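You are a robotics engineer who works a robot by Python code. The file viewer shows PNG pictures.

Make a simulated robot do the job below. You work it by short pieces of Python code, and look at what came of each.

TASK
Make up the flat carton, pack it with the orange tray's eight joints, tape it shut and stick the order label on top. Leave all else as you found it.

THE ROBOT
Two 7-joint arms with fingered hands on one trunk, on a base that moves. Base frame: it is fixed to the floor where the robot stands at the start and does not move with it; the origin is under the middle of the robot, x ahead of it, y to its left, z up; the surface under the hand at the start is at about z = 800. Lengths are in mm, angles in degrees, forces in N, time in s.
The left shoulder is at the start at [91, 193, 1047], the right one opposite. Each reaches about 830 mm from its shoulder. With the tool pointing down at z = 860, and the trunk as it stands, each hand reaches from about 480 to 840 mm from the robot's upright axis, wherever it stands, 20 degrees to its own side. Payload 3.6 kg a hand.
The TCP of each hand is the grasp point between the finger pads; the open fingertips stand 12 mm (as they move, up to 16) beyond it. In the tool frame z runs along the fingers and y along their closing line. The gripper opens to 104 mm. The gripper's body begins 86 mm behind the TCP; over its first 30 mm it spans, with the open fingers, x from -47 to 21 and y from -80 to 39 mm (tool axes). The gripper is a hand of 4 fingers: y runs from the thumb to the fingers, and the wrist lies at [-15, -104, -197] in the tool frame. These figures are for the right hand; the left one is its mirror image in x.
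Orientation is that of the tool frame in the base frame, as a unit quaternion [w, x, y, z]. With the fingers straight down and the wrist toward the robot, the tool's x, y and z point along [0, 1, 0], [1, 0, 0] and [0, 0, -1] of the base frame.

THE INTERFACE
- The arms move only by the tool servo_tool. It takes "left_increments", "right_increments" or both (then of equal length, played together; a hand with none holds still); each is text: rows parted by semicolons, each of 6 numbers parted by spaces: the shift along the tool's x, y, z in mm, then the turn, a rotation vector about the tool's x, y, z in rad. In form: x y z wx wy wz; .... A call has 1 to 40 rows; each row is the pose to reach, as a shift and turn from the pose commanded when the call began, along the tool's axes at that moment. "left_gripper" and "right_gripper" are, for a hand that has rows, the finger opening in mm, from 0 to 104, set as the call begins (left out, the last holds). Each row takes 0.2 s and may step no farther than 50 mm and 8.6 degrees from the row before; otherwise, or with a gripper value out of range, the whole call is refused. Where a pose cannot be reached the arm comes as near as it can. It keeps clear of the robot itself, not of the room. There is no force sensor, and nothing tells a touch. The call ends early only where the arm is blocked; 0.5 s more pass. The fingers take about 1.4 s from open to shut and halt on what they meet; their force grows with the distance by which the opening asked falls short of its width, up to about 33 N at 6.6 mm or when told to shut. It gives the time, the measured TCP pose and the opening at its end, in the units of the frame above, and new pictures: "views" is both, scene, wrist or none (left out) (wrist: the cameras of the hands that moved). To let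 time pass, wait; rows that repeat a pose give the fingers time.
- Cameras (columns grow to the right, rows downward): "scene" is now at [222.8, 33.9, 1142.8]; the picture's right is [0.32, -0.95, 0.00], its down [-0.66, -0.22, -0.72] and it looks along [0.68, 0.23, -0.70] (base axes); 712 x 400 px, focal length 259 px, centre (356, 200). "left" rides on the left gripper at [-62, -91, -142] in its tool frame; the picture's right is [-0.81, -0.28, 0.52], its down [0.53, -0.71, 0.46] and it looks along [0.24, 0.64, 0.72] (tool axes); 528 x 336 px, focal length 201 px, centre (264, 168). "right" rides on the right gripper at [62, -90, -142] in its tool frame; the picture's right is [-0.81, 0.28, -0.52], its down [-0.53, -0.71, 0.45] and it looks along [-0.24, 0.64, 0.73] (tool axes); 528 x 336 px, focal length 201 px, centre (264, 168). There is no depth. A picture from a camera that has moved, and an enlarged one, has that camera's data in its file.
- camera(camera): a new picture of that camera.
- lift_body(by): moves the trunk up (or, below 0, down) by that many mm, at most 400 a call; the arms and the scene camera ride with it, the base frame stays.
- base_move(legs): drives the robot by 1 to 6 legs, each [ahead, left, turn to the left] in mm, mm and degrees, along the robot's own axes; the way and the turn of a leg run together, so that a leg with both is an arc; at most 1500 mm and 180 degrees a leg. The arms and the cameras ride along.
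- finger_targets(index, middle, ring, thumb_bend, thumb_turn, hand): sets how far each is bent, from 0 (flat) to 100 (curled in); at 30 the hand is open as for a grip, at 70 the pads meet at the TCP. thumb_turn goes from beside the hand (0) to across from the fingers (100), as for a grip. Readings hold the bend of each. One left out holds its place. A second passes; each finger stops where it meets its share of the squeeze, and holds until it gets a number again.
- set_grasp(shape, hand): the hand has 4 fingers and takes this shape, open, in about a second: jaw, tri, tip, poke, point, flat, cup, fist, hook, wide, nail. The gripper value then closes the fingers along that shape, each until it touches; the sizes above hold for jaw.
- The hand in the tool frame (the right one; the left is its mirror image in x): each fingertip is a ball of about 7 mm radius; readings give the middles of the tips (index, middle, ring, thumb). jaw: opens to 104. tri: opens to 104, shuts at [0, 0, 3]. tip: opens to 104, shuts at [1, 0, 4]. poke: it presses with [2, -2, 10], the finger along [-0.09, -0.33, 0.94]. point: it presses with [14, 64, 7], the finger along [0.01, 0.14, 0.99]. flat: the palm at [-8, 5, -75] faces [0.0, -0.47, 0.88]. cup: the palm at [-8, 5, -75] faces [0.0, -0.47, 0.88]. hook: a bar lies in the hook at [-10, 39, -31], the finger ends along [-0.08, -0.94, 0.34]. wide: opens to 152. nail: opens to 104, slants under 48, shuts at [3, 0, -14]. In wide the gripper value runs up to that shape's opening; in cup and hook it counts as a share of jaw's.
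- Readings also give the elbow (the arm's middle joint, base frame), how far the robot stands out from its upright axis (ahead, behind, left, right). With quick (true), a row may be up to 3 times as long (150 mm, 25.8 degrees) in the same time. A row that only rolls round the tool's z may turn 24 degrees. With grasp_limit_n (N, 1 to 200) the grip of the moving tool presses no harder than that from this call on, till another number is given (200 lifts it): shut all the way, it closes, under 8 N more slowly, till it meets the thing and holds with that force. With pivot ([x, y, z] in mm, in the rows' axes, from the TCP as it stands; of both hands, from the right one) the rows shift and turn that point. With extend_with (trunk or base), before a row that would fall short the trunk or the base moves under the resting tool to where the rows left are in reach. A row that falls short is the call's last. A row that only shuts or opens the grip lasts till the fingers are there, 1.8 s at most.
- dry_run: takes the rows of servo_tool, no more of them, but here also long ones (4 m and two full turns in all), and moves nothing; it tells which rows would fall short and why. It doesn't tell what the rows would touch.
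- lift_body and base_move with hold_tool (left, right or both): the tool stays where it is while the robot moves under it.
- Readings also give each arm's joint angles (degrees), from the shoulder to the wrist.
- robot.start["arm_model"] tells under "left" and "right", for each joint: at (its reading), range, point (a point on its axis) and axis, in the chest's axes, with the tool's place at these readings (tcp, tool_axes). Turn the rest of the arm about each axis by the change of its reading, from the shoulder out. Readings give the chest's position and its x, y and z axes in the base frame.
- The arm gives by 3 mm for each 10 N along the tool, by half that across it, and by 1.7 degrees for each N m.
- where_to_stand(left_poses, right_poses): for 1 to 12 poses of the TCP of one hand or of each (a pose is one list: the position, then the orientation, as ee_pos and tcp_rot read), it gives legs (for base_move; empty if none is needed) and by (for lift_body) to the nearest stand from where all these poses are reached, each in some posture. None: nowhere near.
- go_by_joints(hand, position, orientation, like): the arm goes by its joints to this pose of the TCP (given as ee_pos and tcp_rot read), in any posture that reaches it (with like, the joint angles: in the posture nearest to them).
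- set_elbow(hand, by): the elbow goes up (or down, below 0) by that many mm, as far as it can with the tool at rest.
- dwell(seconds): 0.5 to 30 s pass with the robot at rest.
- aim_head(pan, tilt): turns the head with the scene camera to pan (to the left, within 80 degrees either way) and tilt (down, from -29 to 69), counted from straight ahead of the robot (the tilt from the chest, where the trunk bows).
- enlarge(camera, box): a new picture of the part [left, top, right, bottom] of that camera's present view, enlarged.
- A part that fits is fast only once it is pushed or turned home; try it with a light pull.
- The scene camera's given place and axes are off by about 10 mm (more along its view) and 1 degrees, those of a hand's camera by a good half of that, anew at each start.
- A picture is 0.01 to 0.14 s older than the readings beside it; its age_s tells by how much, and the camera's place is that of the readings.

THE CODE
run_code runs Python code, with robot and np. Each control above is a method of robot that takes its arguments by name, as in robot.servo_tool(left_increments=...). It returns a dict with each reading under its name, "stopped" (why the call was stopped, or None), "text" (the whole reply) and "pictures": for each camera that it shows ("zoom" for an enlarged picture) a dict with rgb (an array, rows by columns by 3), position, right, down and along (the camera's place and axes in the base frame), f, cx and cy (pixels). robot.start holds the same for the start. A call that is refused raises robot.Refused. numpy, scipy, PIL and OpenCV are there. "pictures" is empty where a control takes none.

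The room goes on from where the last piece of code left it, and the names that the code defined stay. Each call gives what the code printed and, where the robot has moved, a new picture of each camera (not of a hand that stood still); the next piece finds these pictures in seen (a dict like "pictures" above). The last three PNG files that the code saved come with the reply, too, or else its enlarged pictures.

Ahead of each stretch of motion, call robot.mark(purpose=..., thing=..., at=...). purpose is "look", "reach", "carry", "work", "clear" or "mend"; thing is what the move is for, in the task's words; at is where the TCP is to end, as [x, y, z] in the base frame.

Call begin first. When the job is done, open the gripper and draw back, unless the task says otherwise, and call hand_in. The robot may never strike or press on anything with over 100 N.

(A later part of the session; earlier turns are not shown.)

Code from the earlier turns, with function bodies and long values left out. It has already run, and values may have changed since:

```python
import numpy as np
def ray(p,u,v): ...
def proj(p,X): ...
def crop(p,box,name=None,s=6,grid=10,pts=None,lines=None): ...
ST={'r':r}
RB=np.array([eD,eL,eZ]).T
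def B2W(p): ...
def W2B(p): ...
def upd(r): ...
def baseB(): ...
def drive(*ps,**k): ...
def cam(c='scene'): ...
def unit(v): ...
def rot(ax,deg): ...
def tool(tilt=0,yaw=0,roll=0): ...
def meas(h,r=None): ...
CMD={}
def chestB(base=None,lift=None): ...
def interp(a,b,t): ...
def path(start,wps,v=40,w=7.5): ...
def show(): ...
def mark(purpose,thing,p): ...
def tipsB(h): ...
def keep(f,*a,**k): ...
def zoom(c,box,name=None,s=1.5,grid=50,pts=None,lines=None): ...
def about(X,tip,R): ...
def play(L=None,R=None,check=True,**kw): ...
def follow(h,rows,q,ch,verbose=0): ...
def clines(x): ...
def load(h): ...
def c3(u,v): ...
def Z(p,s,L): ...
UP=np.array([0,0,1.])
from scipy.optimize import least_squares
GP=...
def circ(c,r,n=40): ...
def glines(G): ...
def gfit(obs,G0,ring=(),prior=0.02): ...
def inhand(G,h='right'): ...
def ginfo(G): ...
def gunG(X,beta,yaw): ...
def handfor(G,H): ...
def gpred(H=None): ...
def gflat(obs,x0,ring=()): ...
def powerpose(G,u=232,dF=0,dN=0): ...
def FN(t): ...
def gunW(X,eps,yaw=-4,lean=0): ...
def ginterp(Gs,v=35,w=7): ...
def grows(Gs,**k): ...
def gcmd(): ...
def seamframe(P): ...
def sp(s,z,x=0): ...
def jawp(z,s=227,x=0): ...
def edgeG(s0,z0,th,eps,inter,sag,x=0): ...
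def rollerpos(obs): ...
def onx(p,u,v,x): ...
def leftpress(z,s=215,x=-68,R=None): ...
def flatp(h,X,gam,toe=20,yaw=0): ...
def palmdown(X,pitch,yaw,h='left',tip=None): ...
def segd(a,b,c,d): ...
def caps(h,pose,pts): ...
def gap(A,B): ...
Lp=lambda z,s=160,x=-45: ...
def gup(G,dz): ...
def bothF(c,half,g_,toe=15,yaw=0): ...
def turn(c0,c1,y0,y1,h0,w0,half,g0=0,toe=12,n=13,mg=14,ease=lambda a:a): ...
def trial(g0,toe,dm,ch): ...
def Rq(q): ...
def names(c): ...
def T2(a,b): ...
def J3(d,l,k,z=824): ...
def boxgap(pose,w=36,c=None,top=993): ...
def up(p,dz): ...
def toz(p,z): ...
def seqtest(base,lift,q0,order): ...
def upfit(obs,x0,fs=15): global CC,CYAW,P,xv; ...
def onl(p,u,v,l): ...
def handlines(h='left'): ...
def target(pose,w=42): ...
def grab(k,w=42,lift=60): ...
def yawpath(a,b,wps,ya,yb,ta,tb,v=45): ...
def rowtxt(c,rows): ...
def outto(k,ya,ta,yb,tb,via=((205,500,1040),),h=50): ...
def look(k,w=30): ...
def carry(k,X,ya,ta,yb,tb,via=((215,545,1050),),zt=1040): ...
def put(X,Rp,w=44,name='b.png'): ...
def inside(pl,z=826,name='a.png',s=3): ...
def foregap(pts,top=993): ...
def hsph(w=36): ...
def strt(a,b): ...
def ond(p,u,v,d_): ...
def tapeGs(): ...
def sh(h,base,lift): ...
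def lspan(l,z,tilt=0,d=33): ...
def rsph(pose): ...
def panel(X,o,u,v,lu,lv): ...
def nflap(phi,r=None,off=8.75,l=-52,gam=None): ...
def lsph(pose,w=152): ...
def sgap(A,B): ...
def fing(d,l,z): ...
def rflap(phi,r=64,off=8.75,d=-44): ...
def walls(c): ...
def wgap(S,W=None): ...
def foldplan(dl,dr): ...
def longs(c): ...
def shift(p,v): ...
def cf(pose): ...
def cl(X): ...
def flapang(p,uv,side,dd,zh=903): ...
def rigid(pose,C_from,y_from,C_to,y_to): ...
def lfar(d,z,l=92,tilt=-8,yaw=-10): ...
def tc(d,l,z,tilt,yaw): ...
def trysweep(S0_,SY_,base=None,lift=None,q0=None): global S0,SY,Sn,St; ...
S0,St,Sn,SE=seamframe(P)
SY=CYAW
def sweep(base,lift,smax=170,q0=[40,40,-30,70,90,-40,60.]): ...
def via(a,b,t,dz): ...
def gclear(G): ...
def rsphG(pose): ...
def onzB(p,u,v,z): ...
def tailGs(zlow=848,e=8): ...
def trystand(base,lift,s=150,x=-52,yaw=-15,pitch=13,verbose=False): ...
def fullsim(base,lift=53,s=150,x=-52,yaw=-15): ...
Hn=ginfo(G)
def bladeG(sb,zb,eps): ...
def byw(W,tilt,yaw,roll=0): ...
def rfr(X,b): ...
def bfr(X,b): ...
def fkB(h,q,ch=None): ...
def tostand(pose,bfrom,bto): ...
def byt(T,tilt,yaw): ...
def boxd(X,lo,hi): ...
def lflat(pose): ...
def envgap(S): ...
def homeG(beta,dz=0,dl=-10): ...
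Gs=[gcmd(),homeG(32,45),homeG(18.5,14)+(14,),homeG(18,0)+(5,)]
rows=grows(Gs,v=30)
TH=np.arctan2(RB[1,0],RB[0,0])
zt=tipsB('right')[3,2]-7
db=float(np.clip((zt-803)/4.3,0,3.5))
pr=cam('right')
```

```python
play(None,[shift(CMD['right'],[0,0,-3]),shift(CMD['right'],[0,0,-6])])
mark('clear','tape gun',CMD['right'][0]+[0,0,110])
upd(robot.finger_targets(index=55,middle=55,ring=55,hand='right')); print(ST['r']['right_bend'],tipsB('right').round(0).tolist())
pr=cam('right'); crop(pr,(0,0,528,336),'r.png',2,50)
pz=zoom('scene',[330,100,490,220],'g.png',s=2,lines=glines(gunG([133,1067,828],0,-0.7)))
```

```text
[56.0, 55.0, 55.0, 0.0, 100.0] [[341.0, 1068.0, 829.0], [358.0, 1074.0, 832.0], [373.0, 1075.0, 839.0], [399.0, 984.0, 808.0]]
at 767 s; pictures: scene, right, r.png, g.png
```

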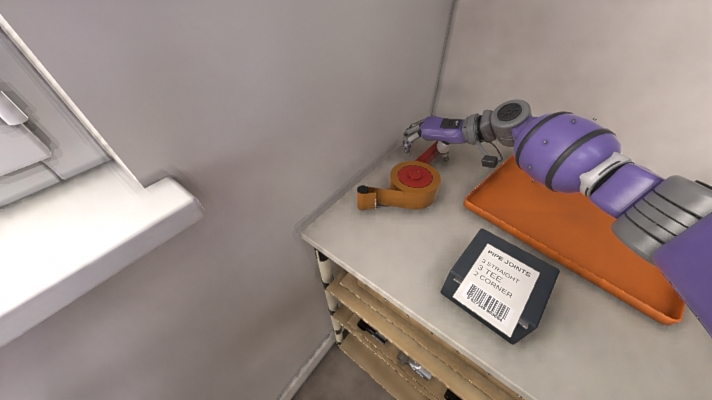

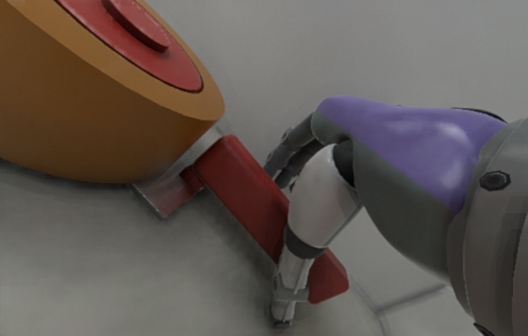

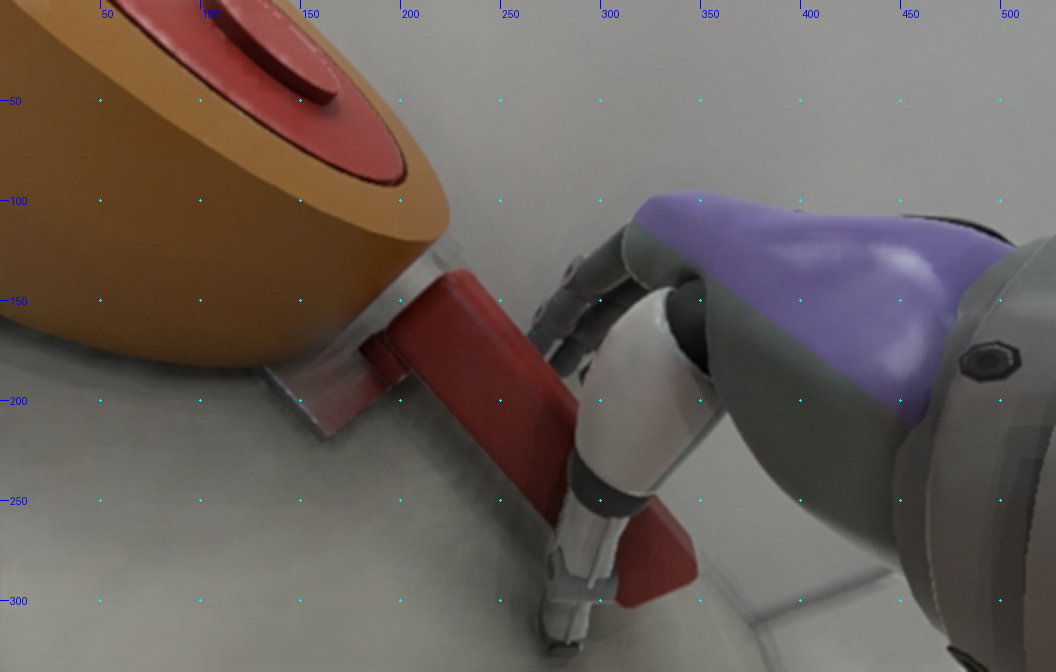

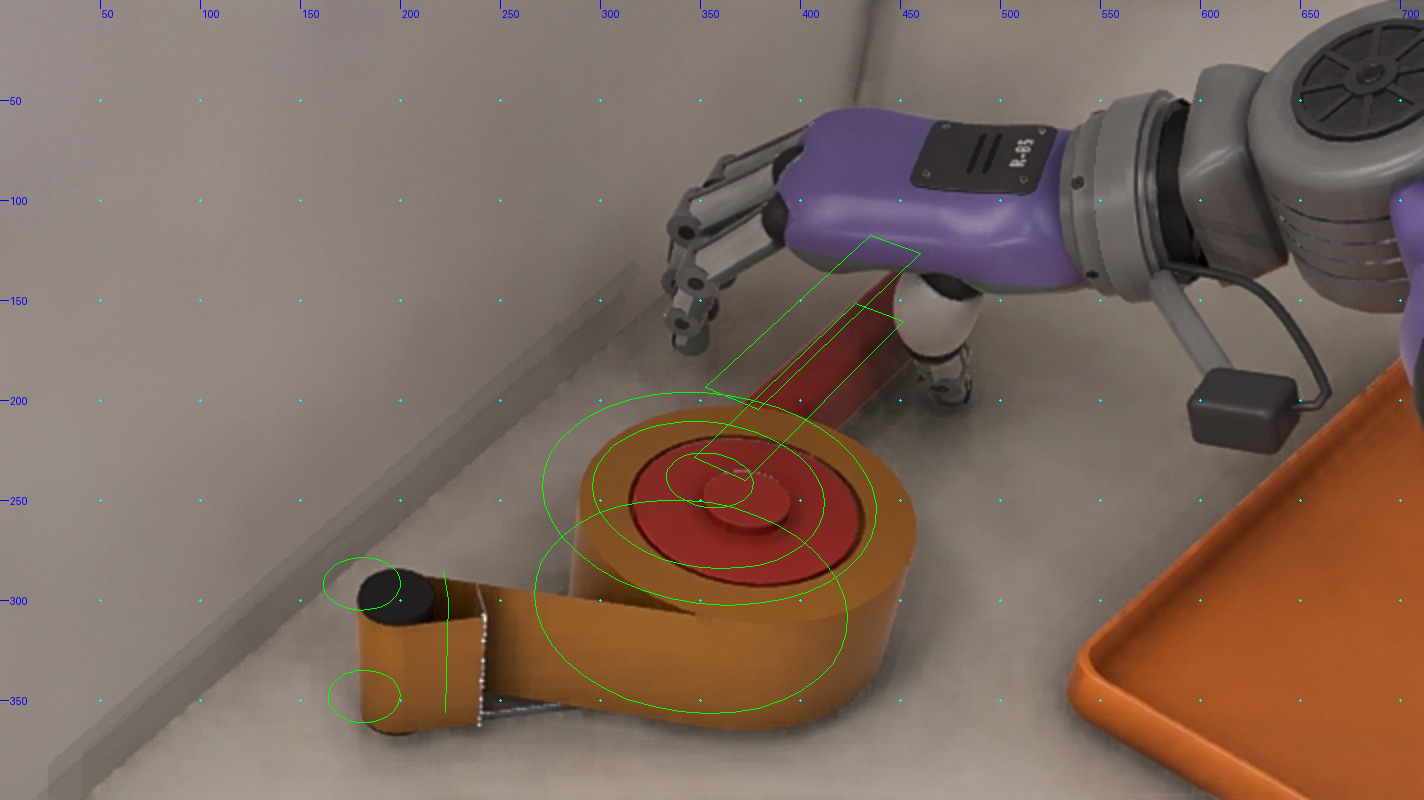

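```python
Gh,xh=gflat(Z(pz,2,[('roller',396,597),('cap',746,499),('bladeT',485,615),('bladeB',479,724)]),[133,1050,-1])
print('gun off home',(Gh[0]+Gh[1]@GP['cap']-(gunG([133,1067,828],0,-0.7)[0]+gunG([133,1067,828],0,-0.7)[1]@GP['cap'])).round(0))
LAB=np.array([[23.5,817.5],[17.8,740.7],[132.4,732.2],[137.7,809.1]]); LC_=np.r_[LAB.mean(0),874.]; LY=-4.2
PIN=np.array([-46.5,-28.5,0]); TP=np.array([0,0,3.])
def labpose(c,yaw,rel=66,al=22): return about(np.array(c,float)+rot([0,0,1],yaw)@PIN,TP,tool(90-al,yaw+rel))
pick=labpose(LC_,LY); place=labpose(sp(130,921,-44),SY-90)
BL=np.array([-440.,480,5]); b0=baseB(); chL=chestB(BL,52)
ride_new=(np.array([75.,430,1005]),tool(50,55)); ride=tostand(ride_new,BL,b0); print(ride[0].round(0))
a=CMD['right']; R1=path(a,[shift(a,[0,-3,75]),(a[0]+[-50,-15,135],interp(a,ride,0.25)[1]),ride],v=45,w=8.2)
o1=follow('right',R1,np.array(ST['r']['right_joint angles']),chestB(),verbose=3)
prep=(pick[0]-55*rot([0,0,1],LY+66)@[1,0,0],pick[1])
R2=path(ride_new,[(np.array([10.,610,935]),tool(62,60)),prep,pick,up(pick,70),(np.array([60.,560,975]),tool(68,22)),up(place,45),place],v=45,w=8.2)
o2=follow('right',R2,o1[-1][0],chL,verbose=2)
```

```text
[ 134.6 1054.9   -1.8] resid [ 0. -0.  1. -1. -0. -0. -0.  1.]
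gun off home [  0. -14.   0.]
[  86. 1020. 1005.]
   0 [ 354. 1046.  858.] err 0 0 q [ 91.  51. -53.  63. -62.  45. 107.] elb [200. 638. 999.] wr [377. 867. 991.]
   3 [ 304. 1032.  955.] err 0 0 q [ 94.  62. -53.  83. -61.  42. 123.] elb [ 207.  588. 1032.] wr [ 339.  842. 1069.]
   6 [ 173. 1025.  985.] err 0 0 q [ 88.  73. -57. 113. -62.  18. 138.] elb [ 197.  533. 1044.] wr [ 225.  821. 1060.]
   8 [  86. 1020. 1005.] err 0 0 q [ 125.   76. -102.  130.  -57.   -7.  142.] elb [ 200.  529. 1095.] wr [ 147.  810. 1052.]
   0 [ 62. 466. 991.] err 0 0 q [ 122.   69. -107.  131.  -54.  -16.  135.] elb [-181.   26. 1094.] wr [ -49.  275. 1029.]
   2 [ 36. 538. 963.] err 0 0 q [ 112.   56. -105.  132.  -54.  -31.  126.] elb [-129.   69. 1060.] wr [-69. 341. 982.]
   4 [ 10. 610. 935.] err 0 0 q [ 101.   42. -103.  127.  -58.  -40.  120.] elb [ -93.  129. 1006.] wr [-89. 409. 935.]
   6 [  5. 669. 895.] err 0 0 q [  91.   30. -100.  114.  -70.  -41.  124.] elb [-89. 186. 950.] wr [-89. 467. 880.]
   8 [ 15. 723. 875.] err 0 0 q [ 87.  20. -97. 101. -76. -40. 129.] elb [-89. 240. 923.] wr [-77. 520. 852.]
   10 [ 28. 747. 910.] err 0 0 q [ 88.  16. -92. 100. -69. -36. 122.] elb [-81. 259. 929.] wr [-64. 545. 887.]
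   12 [ 34. 710. 951.] err 0 0 q [ 90.  21. -90. 112. -53. -44. 105.] elb [-79. 233. 941.] wr [-85. 522. 928.]
   14 [ 47. 635. 963.] err 0 0 q [ 85.  27. -88. 124. -49. -61.  92.] elb [-97. 198. 930.] wr [-119.  487.  940.]
   16 [ 60. 560. 975.] err 0 0 q [ 81.  31. -84. 131. -50. -76.  83.] elb [-115.  176.  918.] wr [-140.  463.  952.]
   18 [ 69. 493. 972.] err 0 0 q [ 75.  34. -80. 134. -54. -85.  78.] elb [-137.  160.  904.] wr [-148.  446.  949.]
   20 [ 79. 425. 970.] err 0 0 q [ 69.  37. -73. 135. -58. -93.  74.] elb [-159.  147.  893.] wr [-144.  431.  947.]
   22 [ 88. 358. 967.] err 0 0 q [ 63.  38. -65. 133. -62. -98.  71.] elb [-179.  138.  883.] wr [-127.  417.  944.]
   23 [ 88. 358. 922.] err 0 0 q [ 58.  37. -66. 128. -67. -95.  78.] elb [-200.  138.  868.] wr [-127.  417.  899.]
at 767 s; pictures: none, as the robot has not moved
```

```python
mark('clear','tape gun',ride[0])
play(None,R1); show()
mark('reach','order label',pick[0])
keep(drive,BL); print(ST['r']['stopped'])
upd(robot.set_grasp(shape='tri',hand='right')); show(); print(ST['r']['right_fingertips'])
r=upd(robot.aim_head(pan=14,tilt=42))
pa=zoom('scene',[120,100,560,320],'a.png',s=2,lines=clines(xv)[:6]+[[B2W(np.r_[x,874]) for x in list(LAB)+[LAB[0]]]]+glines(Gh))
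```

```text
left [-491.04  879.78  367.9 ] off [ 0.65  1.31 -0.77] 0.2 deg w 0.0 q [  49.   39. -110.   69.   30.  -32.   60.] elb [-503. 1017.  846.]
right [  87.86 1018.9  1007.4 ] off [ 2.28 -1.19  2.4 ] 0.2 deg w 91.2 q [ 129.   76. -106.  130.  -59.   -7.  144.] elb [ 201.  530. 1099.]
base [-300.18  675.24   52.34] lift 52.0 t 770.5
legs [[-222.6, -107.2, -47.34]] -> base [-434.21  480.42    6.21]
None
left [-426.61  760.13  368.5 ] off [-0.08  0.15 -0.16] 0.2 deg w 0.0 q [  49.   39. -110.   69.   30.  -32.   60.] elb [-335.  865.  844.]
right [  74.86  440.07 1007.4 ] off [-1.87 -1.43  0.88] 0.1 deg w 104.1 q [ 129.   76. -106.  130.  -59.   -7.  144.] elb [-199.   17. 1099.]
base [-434.45  480.22    6.19] lift 52.0 t 774.0
[[8.7, 58.9, 3.3], [-9.9, 58.8, 5.1], [-25.1, -7.3, -51.2], [0.2, -59.1, 0.2]]
at 775 s; pictures: scene, right, left, a.png
```

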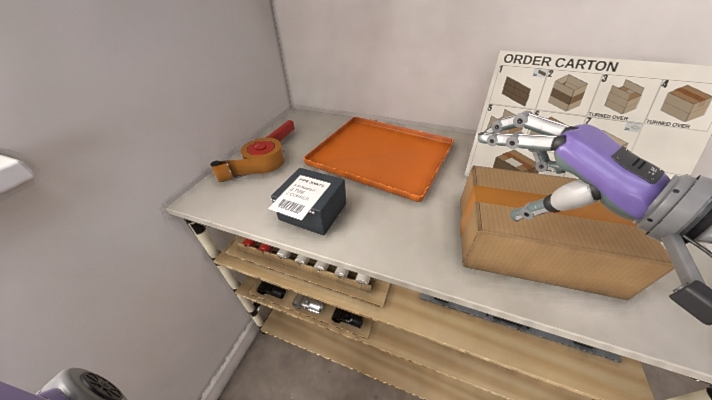

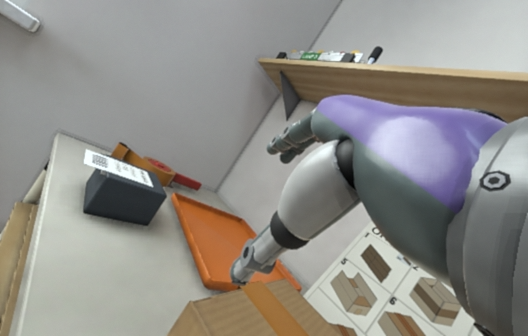

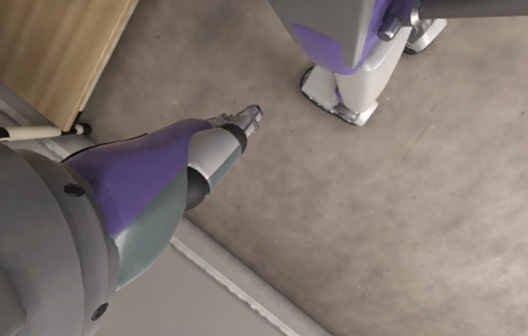

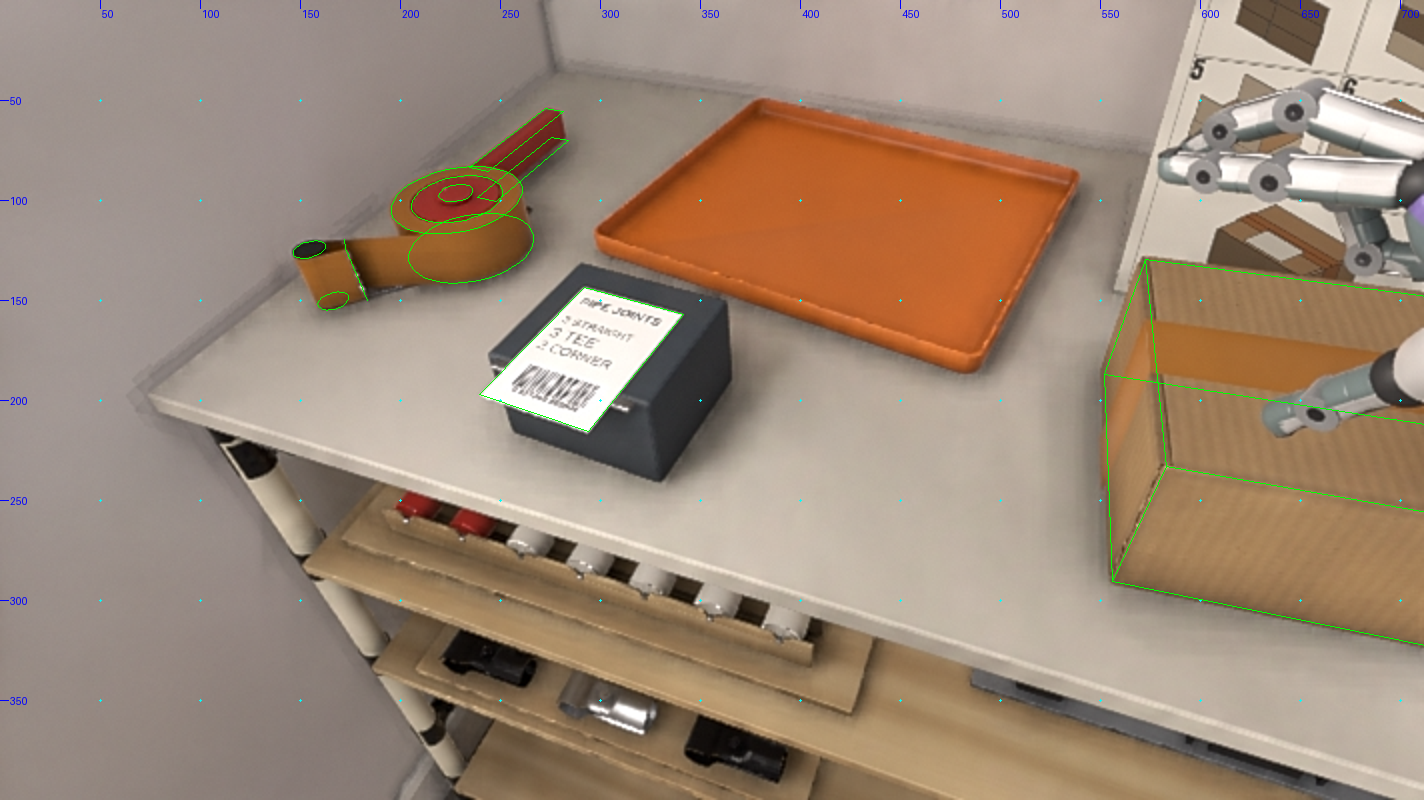

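```python
PIN=np.array([-45.5,-27.5,0]); pick=labpose(LC_,LY)
hd=rot([0,0,1],LY+66)@np.array([1.,0,0]); prep=(pick[0]-48*hd,pick[1])
R2=path(CMD['right'],[(np.array([12.,615,930]),tool(62,60)),prep],v=42,w=8.2)
mark('reach','order label',pick[0])
play(None,R2,gr=36); show(); print(ST['r']['right_fingertips'],tipsB('right').round(1).tolist())
LL=lambda z=874:[[B2W(np.r_[x,z]) for x in list(LAB)+[LAB[0]]]]
pa=zoom('scene',[255,165,365,250],'a.png',s=2,lines=LL())
pr=zoom('right',[130,60,370,220],'r.png',2,lines=LL())
```

```text
left [-426.61  760.13  368.5 ] off [-0.08  0.15 -0.16] 0.2 deg w 0.0 q [  49.   39. -110.   69.   30.  -32.   60.] elb [-335.  865.  844.]
right [  6.59 705.86 874.4 ] off [ 0.13 -0.17 -0.72] 0.2 deg w 36.1 q [ 100.   22. -112.  107.  -71.  -53.  131.] elb [-56. 240. 966.]
base [-434.45  480.22    6.19] lift 52.0 t 778.1
[[8.9, 25.1, 4.3], [-8.4, 25.5, 4.0], [-24.6, -7.3, -55.5], [0.4, -24.8, 3.8]] [[5.0, 721.9, 896.1], [20.2, 713.5, 896.6], [2.5, 646.5, 888.4], [3.6, 701.0, 850.0]]
at 778 s; pictures: scene, right, a.png, r.png
```

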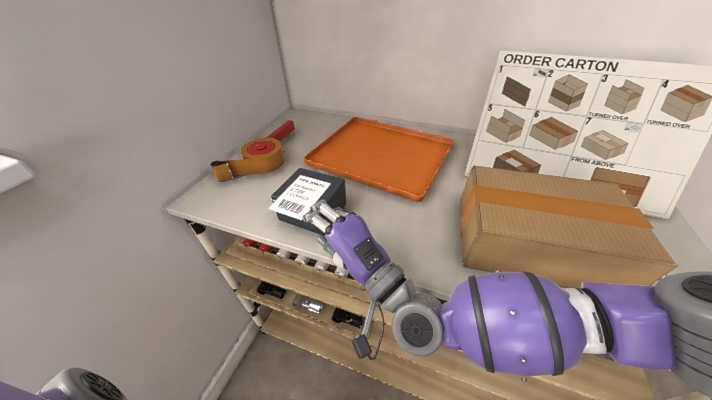

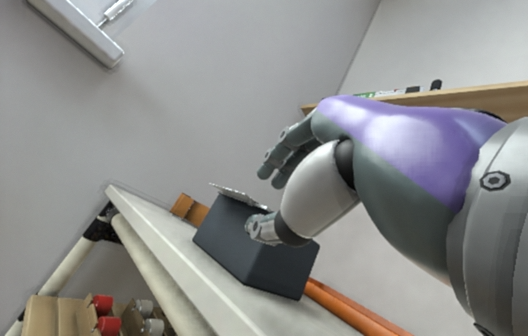

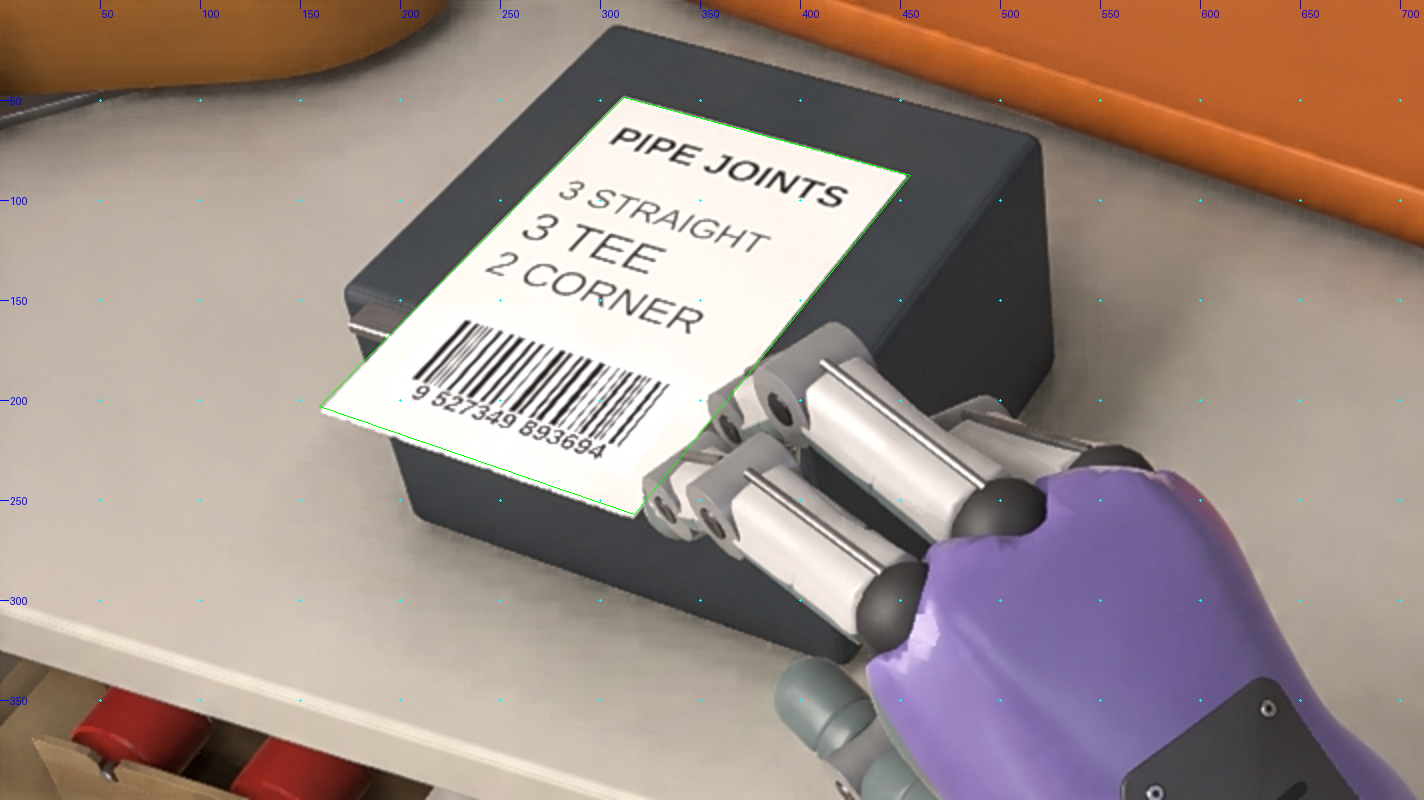

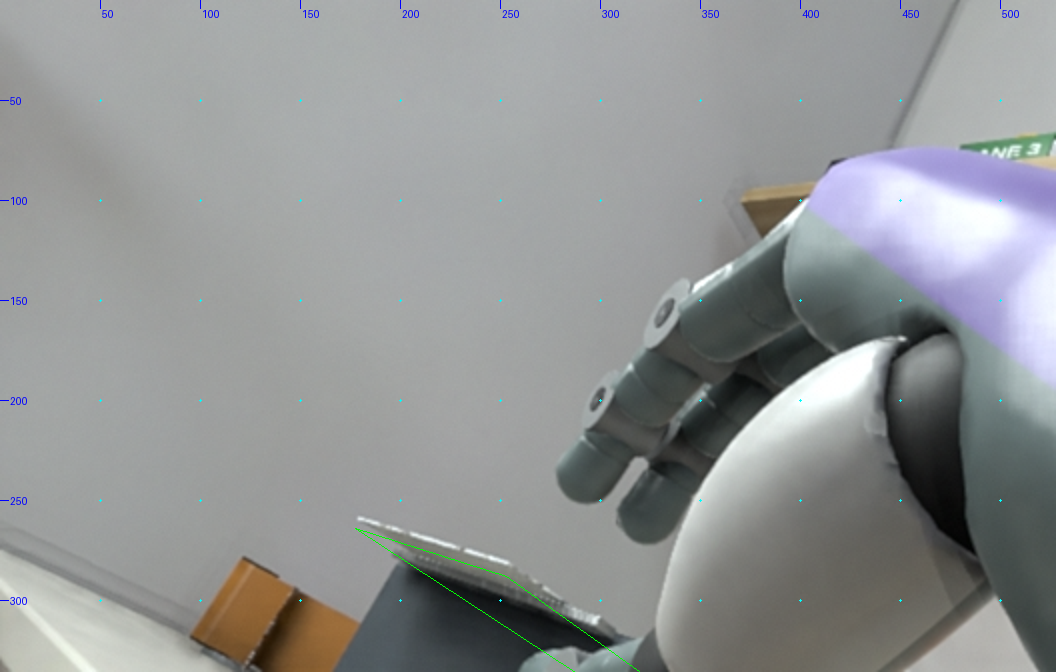

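```python
def tri2(obs):
    A=np.zeros((3,3)); b=np.zeros(3)
    for p,u,v in obs:
        o,d=ray(p,u,v); d=unit(d); M=np.eye(3)-np.outer(d,d); A+=M; b+=M@o
    return W2B(np.linalg.solve(A,b))
print('FR',tri2([(pa,317,258.5),(pr,255,281)]).round(1),'FL',tri2([(pa,160,205),(pr,179,259)]).round(1))
print('tips in hand picture',[(proj(pr,B2W(t))*2).round(0).tolist() for t in tipsB('right')[[0,1,3]]])
print('bar left end',onzB(pa,350/2,328/2,872).round(1))
```

```text
FR [ 14.9 738.8 876.9] FL [ 20.6 814.8 876.6]
tips in hand picture [[575.0, 484.0], [637.0, 521.0], [537.0, 703.0]]
bar left end [ 48. 827. 872.]
at 778 s; pictures: none, as the robot has not moved
```

```python
LC_=np.r_[LAB.mean(0)+[-1.5,-1],875.3]; pick=labpose(LC_,LY)
mark('reach','order label',pick[0])
play(None,path(CMD['right'],[pick],v=17))
play(None,[pick],gr=0,grasp_limit_n=10); show(); print(load('right'),ST['r']['right_fingertips'],tipsB('right').round(1).tolist())
pa=zoom('scene',[255,165,365,250],'a.png',s=2,lines=LL())
pr=zoom('right',[150,90,390,250],'r.png',2,lines=LL())
```

```text
left [-426.7  760.1  368.5] off [-0.18  0.12 -0.16] 0.2 deg w 0.0 q [  49.   39. -110.   69.   30.  -32.   60.] elb [-334.  862.  844.]
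right [ 28.98 746.98 878.8 ] off [ 1.34 -0.35  2.38] 0.2 deg w 0.0 q [ 100.   15. -110.   98.  -69.  -51.  134.] elb [-48. 279. 970.]
base [-434.45  480.22    6.2 ] lift 52.0 t 781.1
[ 0.01 -0.13  0.  ] [[9.2, 3.7, 4.3], [-9.0, 5.4, 4.3], [-24.7, -6.7, -55.9], [0.0, -8.9, 3.2]] [[23.4, 756.1, 880.6], [39.7, 748.0, 882.2], [25.0, 687.4, 893.5], [28.8, 746.7, 869.3]]
at 781 s; pictures: scene, right, a.png, r.png
```

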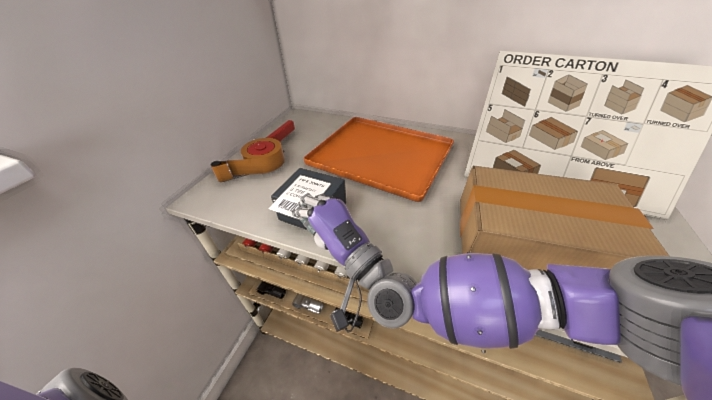

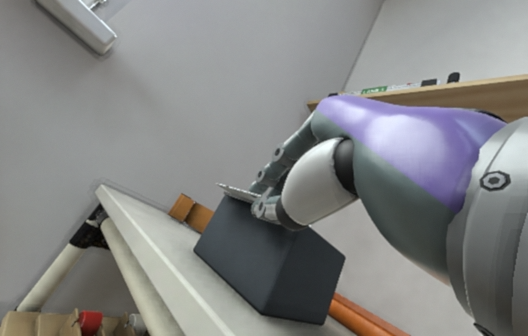

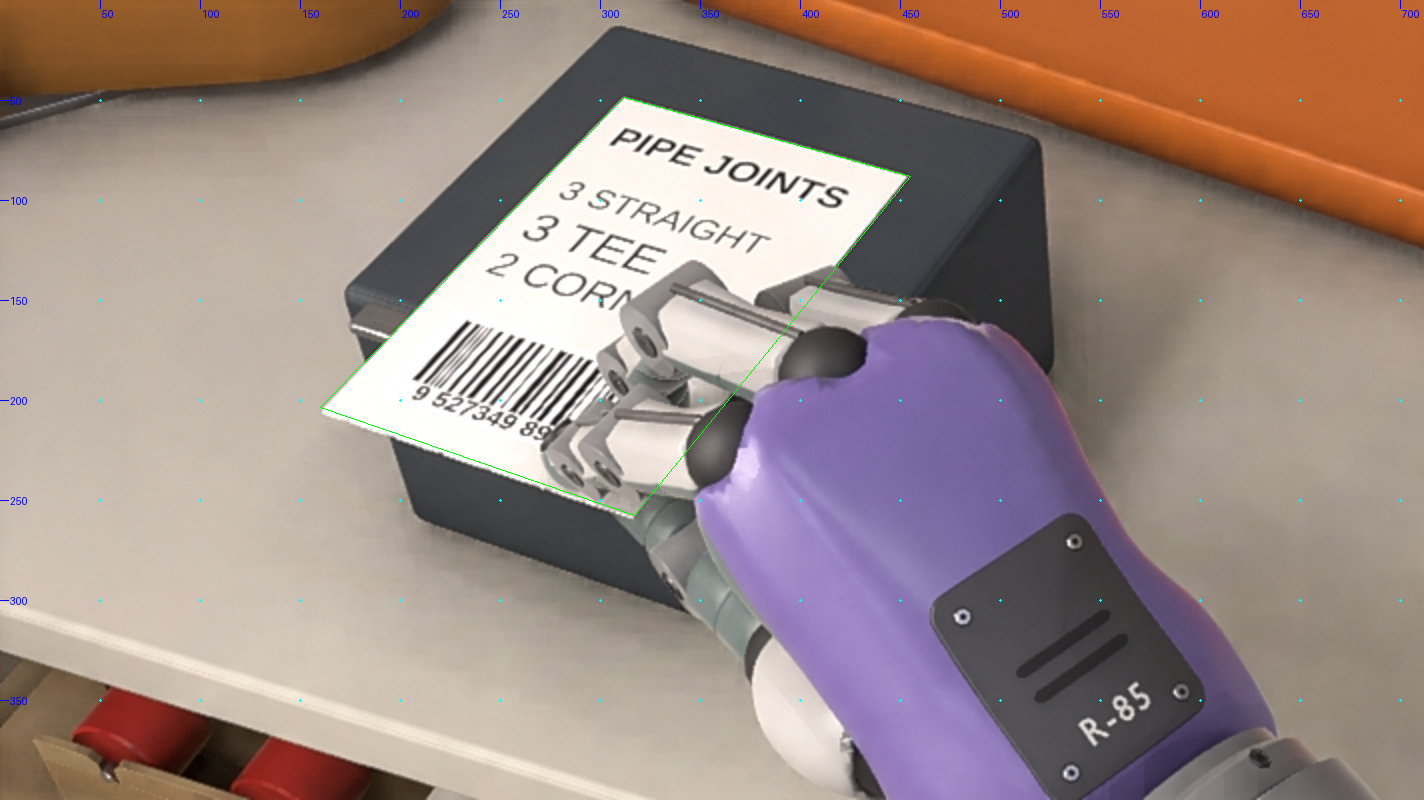

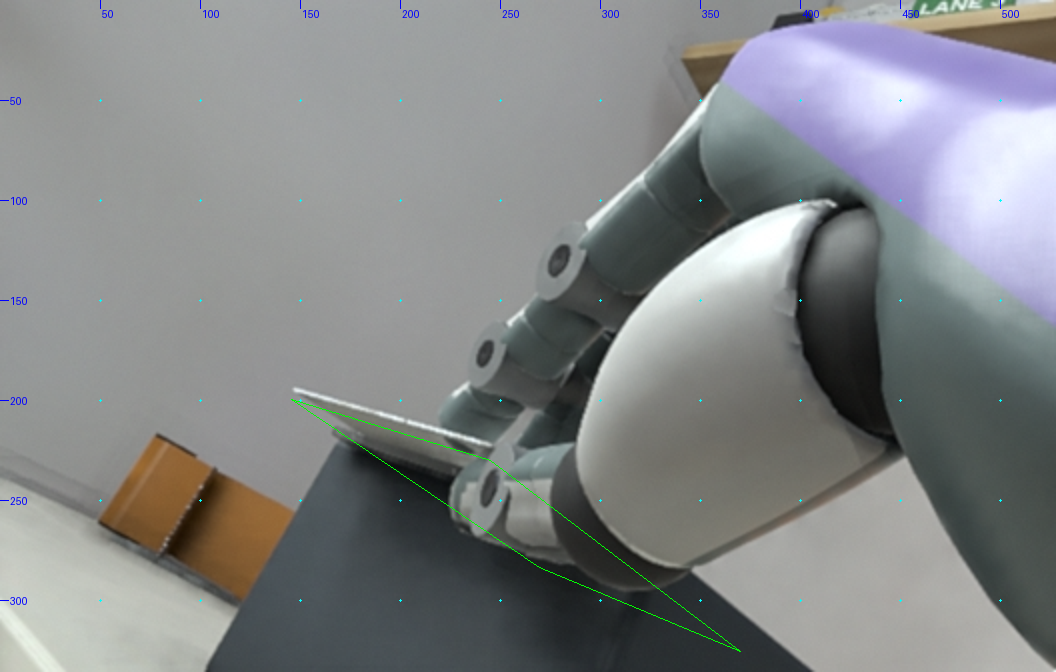

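```python
mark('carry','order label',up(pick,60)[0])
play(None,path(CMD['right'],[up(pick,16)+(4,),up(pick,60)+(11,)],v=8)); show(); print(load('right'),ST['r']['right_fingertips'])
pa=zoom('scene',[245,140,375,240],'a.png',s=2)
pr=zoom('right',[120,90,400,280],'r.png',2)
```

```text
left [-426.61  760.13  368.5 ] off [-0.08  0.15 -0.16] 0.2 deg w 0.0 q [  49.   39. -110.   69.   30.  -32.   60.] elb [-335.  861.  842.]
right [ 27.79 746.44 936.4 ] off [ 0.15 -0.89 -0.02] 0.3 deg w 0.0 q [ 106.   17. -107.  106.  -59.  -50.  127.] elb [ -35.  269. 1000.]
base [-434.45  480.22    6.19] lift 52.0 t 783.2
[-0.02 -0.11  0.11] [[7.8, 1.5, 3.7], [-9.1, 3.8, 3.6], [-25.3, -5.2, -65.0], [-0.3, -7.6, 1.4]]
at 783 s; pictures: scene, right, a.png, r.png
```

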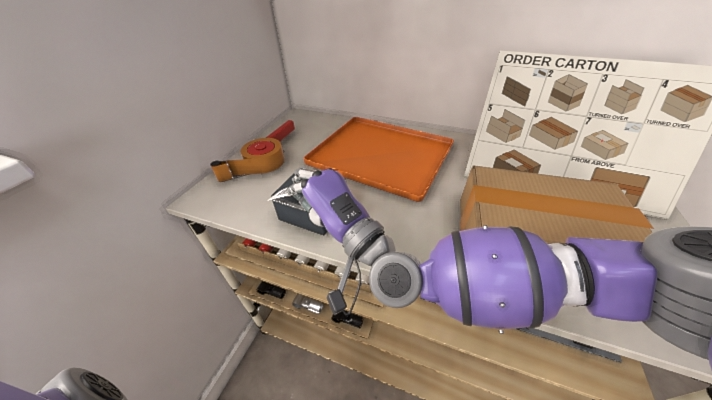

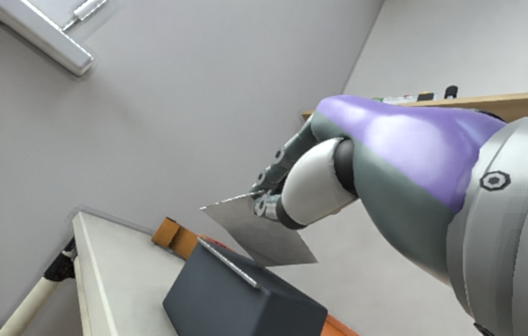

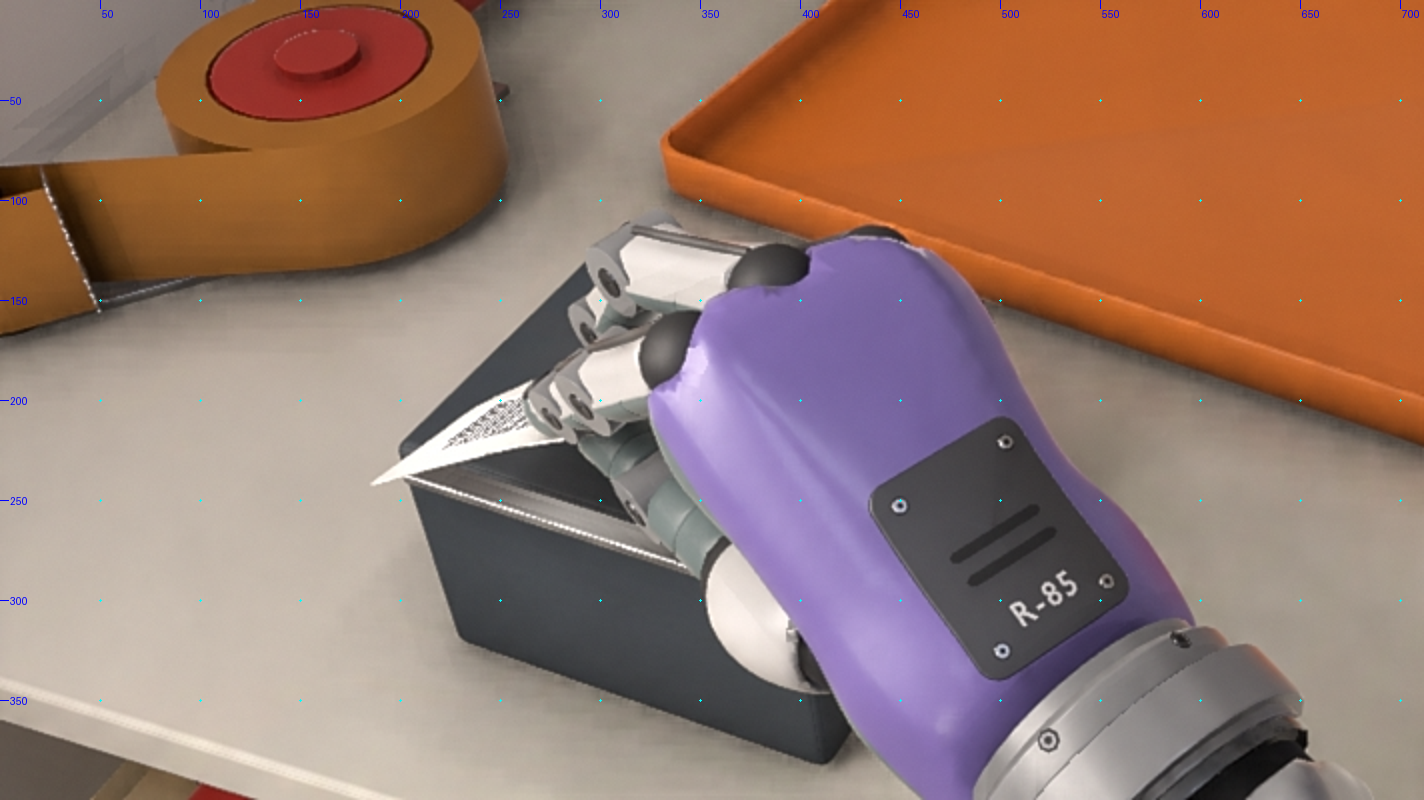

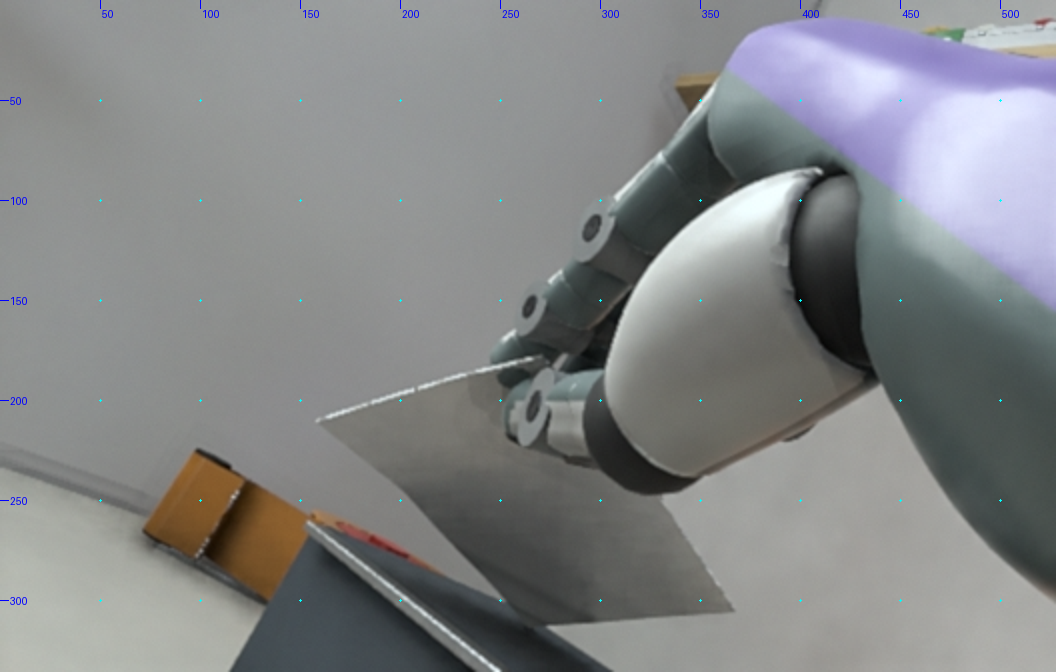

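```python
off=np.array([12,-9])/2
uv={'FL':(317,421),'FR':(548,355),'BL':(535,627),'BR':(735,610),'KL':(400,485)}
rays={k:ray(pr,v[0]/2-off[0]*0.857,v[1]/2-off[1]*0.857) for k,v in uv.items()}
rays={k:(W2B(o),RB.T@unit(d)) for k,(o,d) in rays.items()}
FLt=tri2([(pa,371/2,485/2),(pr,317/2-off[0]*0.857,421/2-off[1]*0.857)]); print('FL tri',FLt.round(1))
p,R=meas('right'); pin=p+R@[0,-2,2]
ks_=['FL','FR','BL','BR']
def f(t):
    X={k:rays[k][0]+t[i]*rays[k][1] for i,k in enumerate(ks_)}; n=np.linalg.norm
    return [n(X['FL']-X['FR'])-77,n(X['BL']-X['BR'])-77,(n(X['FL']-X['BL'])-114)*0.7,(n(X['FR']-X['BR'])-114)*0.7,(n(X['FL']-X['BR'])-137.5)*0.7,(n(X['FR']-X['BL'])-137.5)*0.7,n(X['FR']-pin)-16,0.5*n(X['FL']-FLt)]
s=least_squares(f,[240,170,310,260]); print(s.fun.round(1))
LX={k:rays[k][0]+s.x[i]*rays[k][1] for i,k in enumerate(ks_)}
for k in ks_: print(k,LX[k].round(1),'in hand',((LX[k]-p)@R).round(1))
LH={k:(LX[k]-p)@R for k in ks_}
```

```text
FL tri [ 18.6 809.7 899.9]
[ 0.7 -2.2  0.9 -0.5 -1.6  1.4 -1.   0.7]
FL [ 17.2 809.8 899.7] in hand [ 39.2 -14.9  60.9]
FR [ 14.8 741.2 936.1] in hand [ 9.  -4.2 -9.8]
BL [128.2 792.9 873.5] in hand [-66.6 -25.6 105.4]
BR [124.  727.3 909.2] in hand [-93.8 -14.9  36.5]
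at 783 s; pictures: none, as the robot has not moved
```

```python
def inhand_x(u,v,x):
    o,d=ray(pr,u/2-off[0]*0.857,v/2-off[1]*0.857); o=(W2B(o)-p)@R; d=(RB.T@d)@R; return o+d*(x-o[0])/d[0]
IP=inhand_x(533,405,9)*[0,1,1]; MC=inhand_x(635,445,8)*[0,1,1]; print('thumb joints',IP.round(1),MC.round(1))
THS=[(np.array([0,-7.6,1.4]),7.2),((np.array([0,-7.6,1.4])+IP)/2,8),(IP,9.5),((IP+MC)/2,10),(MC,13)]
e1=unit(LH['BL']-LH['FL']+LH['BR']-LH['FR']); e2=LH['FR']-LH['FL']+LH['BR']-LH['BL']; e2=unit(e2-e1*(e2@e1)); Bh=np.c_[e1,e2,np.cross(e1,e2)]
def placep(tau,dz=0,x=-2,lean=0):
    t=np.radians(tau); E1=-St; E2=-Sn*np.cos(t)+UP*np.sin(t); Rw=rot(Sn,lean)@np.c_[E1,E2,np.cross(E1,E2)]@Bh.T
    return sp(130,907.5+dz,x)-Rw@((LH['FL']+LH['BL'])/2),Rw
for tau in (16,19,22,25):
    q_=placep(tau); gp=min(boxd(cl(q_[0]+q_[1]@c),[-92,-132,801],[92,132,906.5])-r for c,r in THS)
    print(tau,'TCP',cl(q_[0]).round(0),'thumb gap %.1f'%gp,'pitch %.0f'%np.degrees(np.arcsin(-q_[1][2,2])),'wrist',(q_[0]+q_[1]@[-15,-104,-197]).round(0),'cam',(q_[0]+q_[1]@[64,-97,-149]).round(0),'ring',cl(q_[0]+q_[1]@[-26,-3,-30]).round(0),{k:cl(q_[0]+q_[1]@v).round(0).tolist() for k,v in LH.items()})
```

```text
thumb joints [  0.  -18.  -11.2] [  0.  -39.2 -52.4]
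16 TCP [-70.  47. 933.] thumb gap 0.4 pitch 5 wrist [-111.  396.  851.] cam [-41. 456. 842.] ring [-108.   35.  937.] {'FL': [-1.0, 58.0, 907.0], 'FR': [-76.0, 59.0, 929.0], 'BL': [-3.0, -58.0, 908.0], 'BR': [-75.0, -54.0, 928.0]}
19 TCP [-68.  47. 937.] thumb gap 2.6 pitch 8 wrist [-113.  396.  865.] cam [-44. 456. 852.] ring [-106.   35.  942.] {'FL': [-1.0, 58.0, 907.0], 'FR': [-75.0, 59.0, 932.0], 'BL': [-3.0, -58.0, 908.0], 'BR': [-73.0, -54.0, 932.0]}
22 TCP [-67.  47. 940.] thumb gap 5.7 pitch 11 wrist [-115.  396.  879.] cam [-46. 455. 863.] ring [-104.   35.  948.] {'FL': [-1.0, 58.0, 907.0], 'FR': [-73.0, 59.0, 936.0], 'BL': [-3.0, -58.0, 908.0], 'BR': [-72.0, -54.0, 936.0]}
25 TCP [-65.  47. 943.] thumb gap 9.6 pitch 14 wrist [-116.  395.  894.] cam [-48. 455. 873.] ring [-102.   35.  953.] {'FL': [-1.0, 58.0, 907.0], 'FR': [-72.0, 59.0, 940.0], 'BL': [-3.0, -58.0, 908.0], 'BR': [-70.0, -54.0, 939.0]}
at 783 s; pictures: none, as the robot has not moved
```

```python
PL=placep(18); a=CMD['right']
mid=interp(up(a,30),up(PL,40),0.5); mid=(mid[0]+[-5,0,18],mid[1])
R3=path(a,[(a[0]+[0,-8,28],interp(a,PL,0.06)[1]),mid,up(PL,40),up(PL,14)+(13,)],v=36,w=7)
print([round(min((r_[0]+r_[1]@v)[2] for v in LH.values())) for r_ in R3])
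o3=follow('right',R3,np.array(ST['r']['right_joint angles']),chestB()); print(o3[-1][0].round(0),o3[-1][3][3].round(0),max(o[1] for o in o3))
mark('carry','order label',PL[0])
play(None,R3); show(); print(ST['r']['right_fingertips'])
TG=lambda z=906.5:[[B2W(sp(130+a_,z,b_)) for a_,b_ in [(57.5,-5.5),(-57.5,-5.5),(-57.5,-82.5),(57.5,-82.5),(57.5,-5.5)]]]
p,R=meas('right'); LPr=[[B2W(p+R@LH[k]) for k in ['FL','BL','BR','FR','FL']]]
pa=zoom('scene',[450,140,690,310],'a.png',s=2,lines=TG()+LPr)
pr=zoom('right',[120,90,400,280],'r.png',2,lines=TG()+LPr)
```

```text
[903, 910, 916, 923, 930, 937, 944, 945, 945, 946, 947, 947, 947, 934, 921]
[ 68.  45. -78. 125. -76. -95.  79.] [-170.  113.  904.] 0.29058580132118994
left [-426.76  759.97  368.5 ] off [-0.24 -0.01 -0.16] 0.2 deg w 0.0 q [  49.   39. -110.   69.   30.  -32.   60.] elb [-335.  861.  842.]
right [ 94.3  358.01 948.8 ] off [ 0.1  -0.47  0.25] 0.4 deg w 0.0 q [ 72.  46. -83. 126. -74. -98.  80.] elb [-158.  112.  914.]
base [-434.45  480.22    6.19] lift 52.0 t 786.6
[[8.4, 1.7, 4.7], [-9.1, 3.8, 3.6], [-24.7, -3.0, -64.9], [-0.3, -7.6, 1.4]]
at 787 s; pictures: scene, right, a.png, r.png
```

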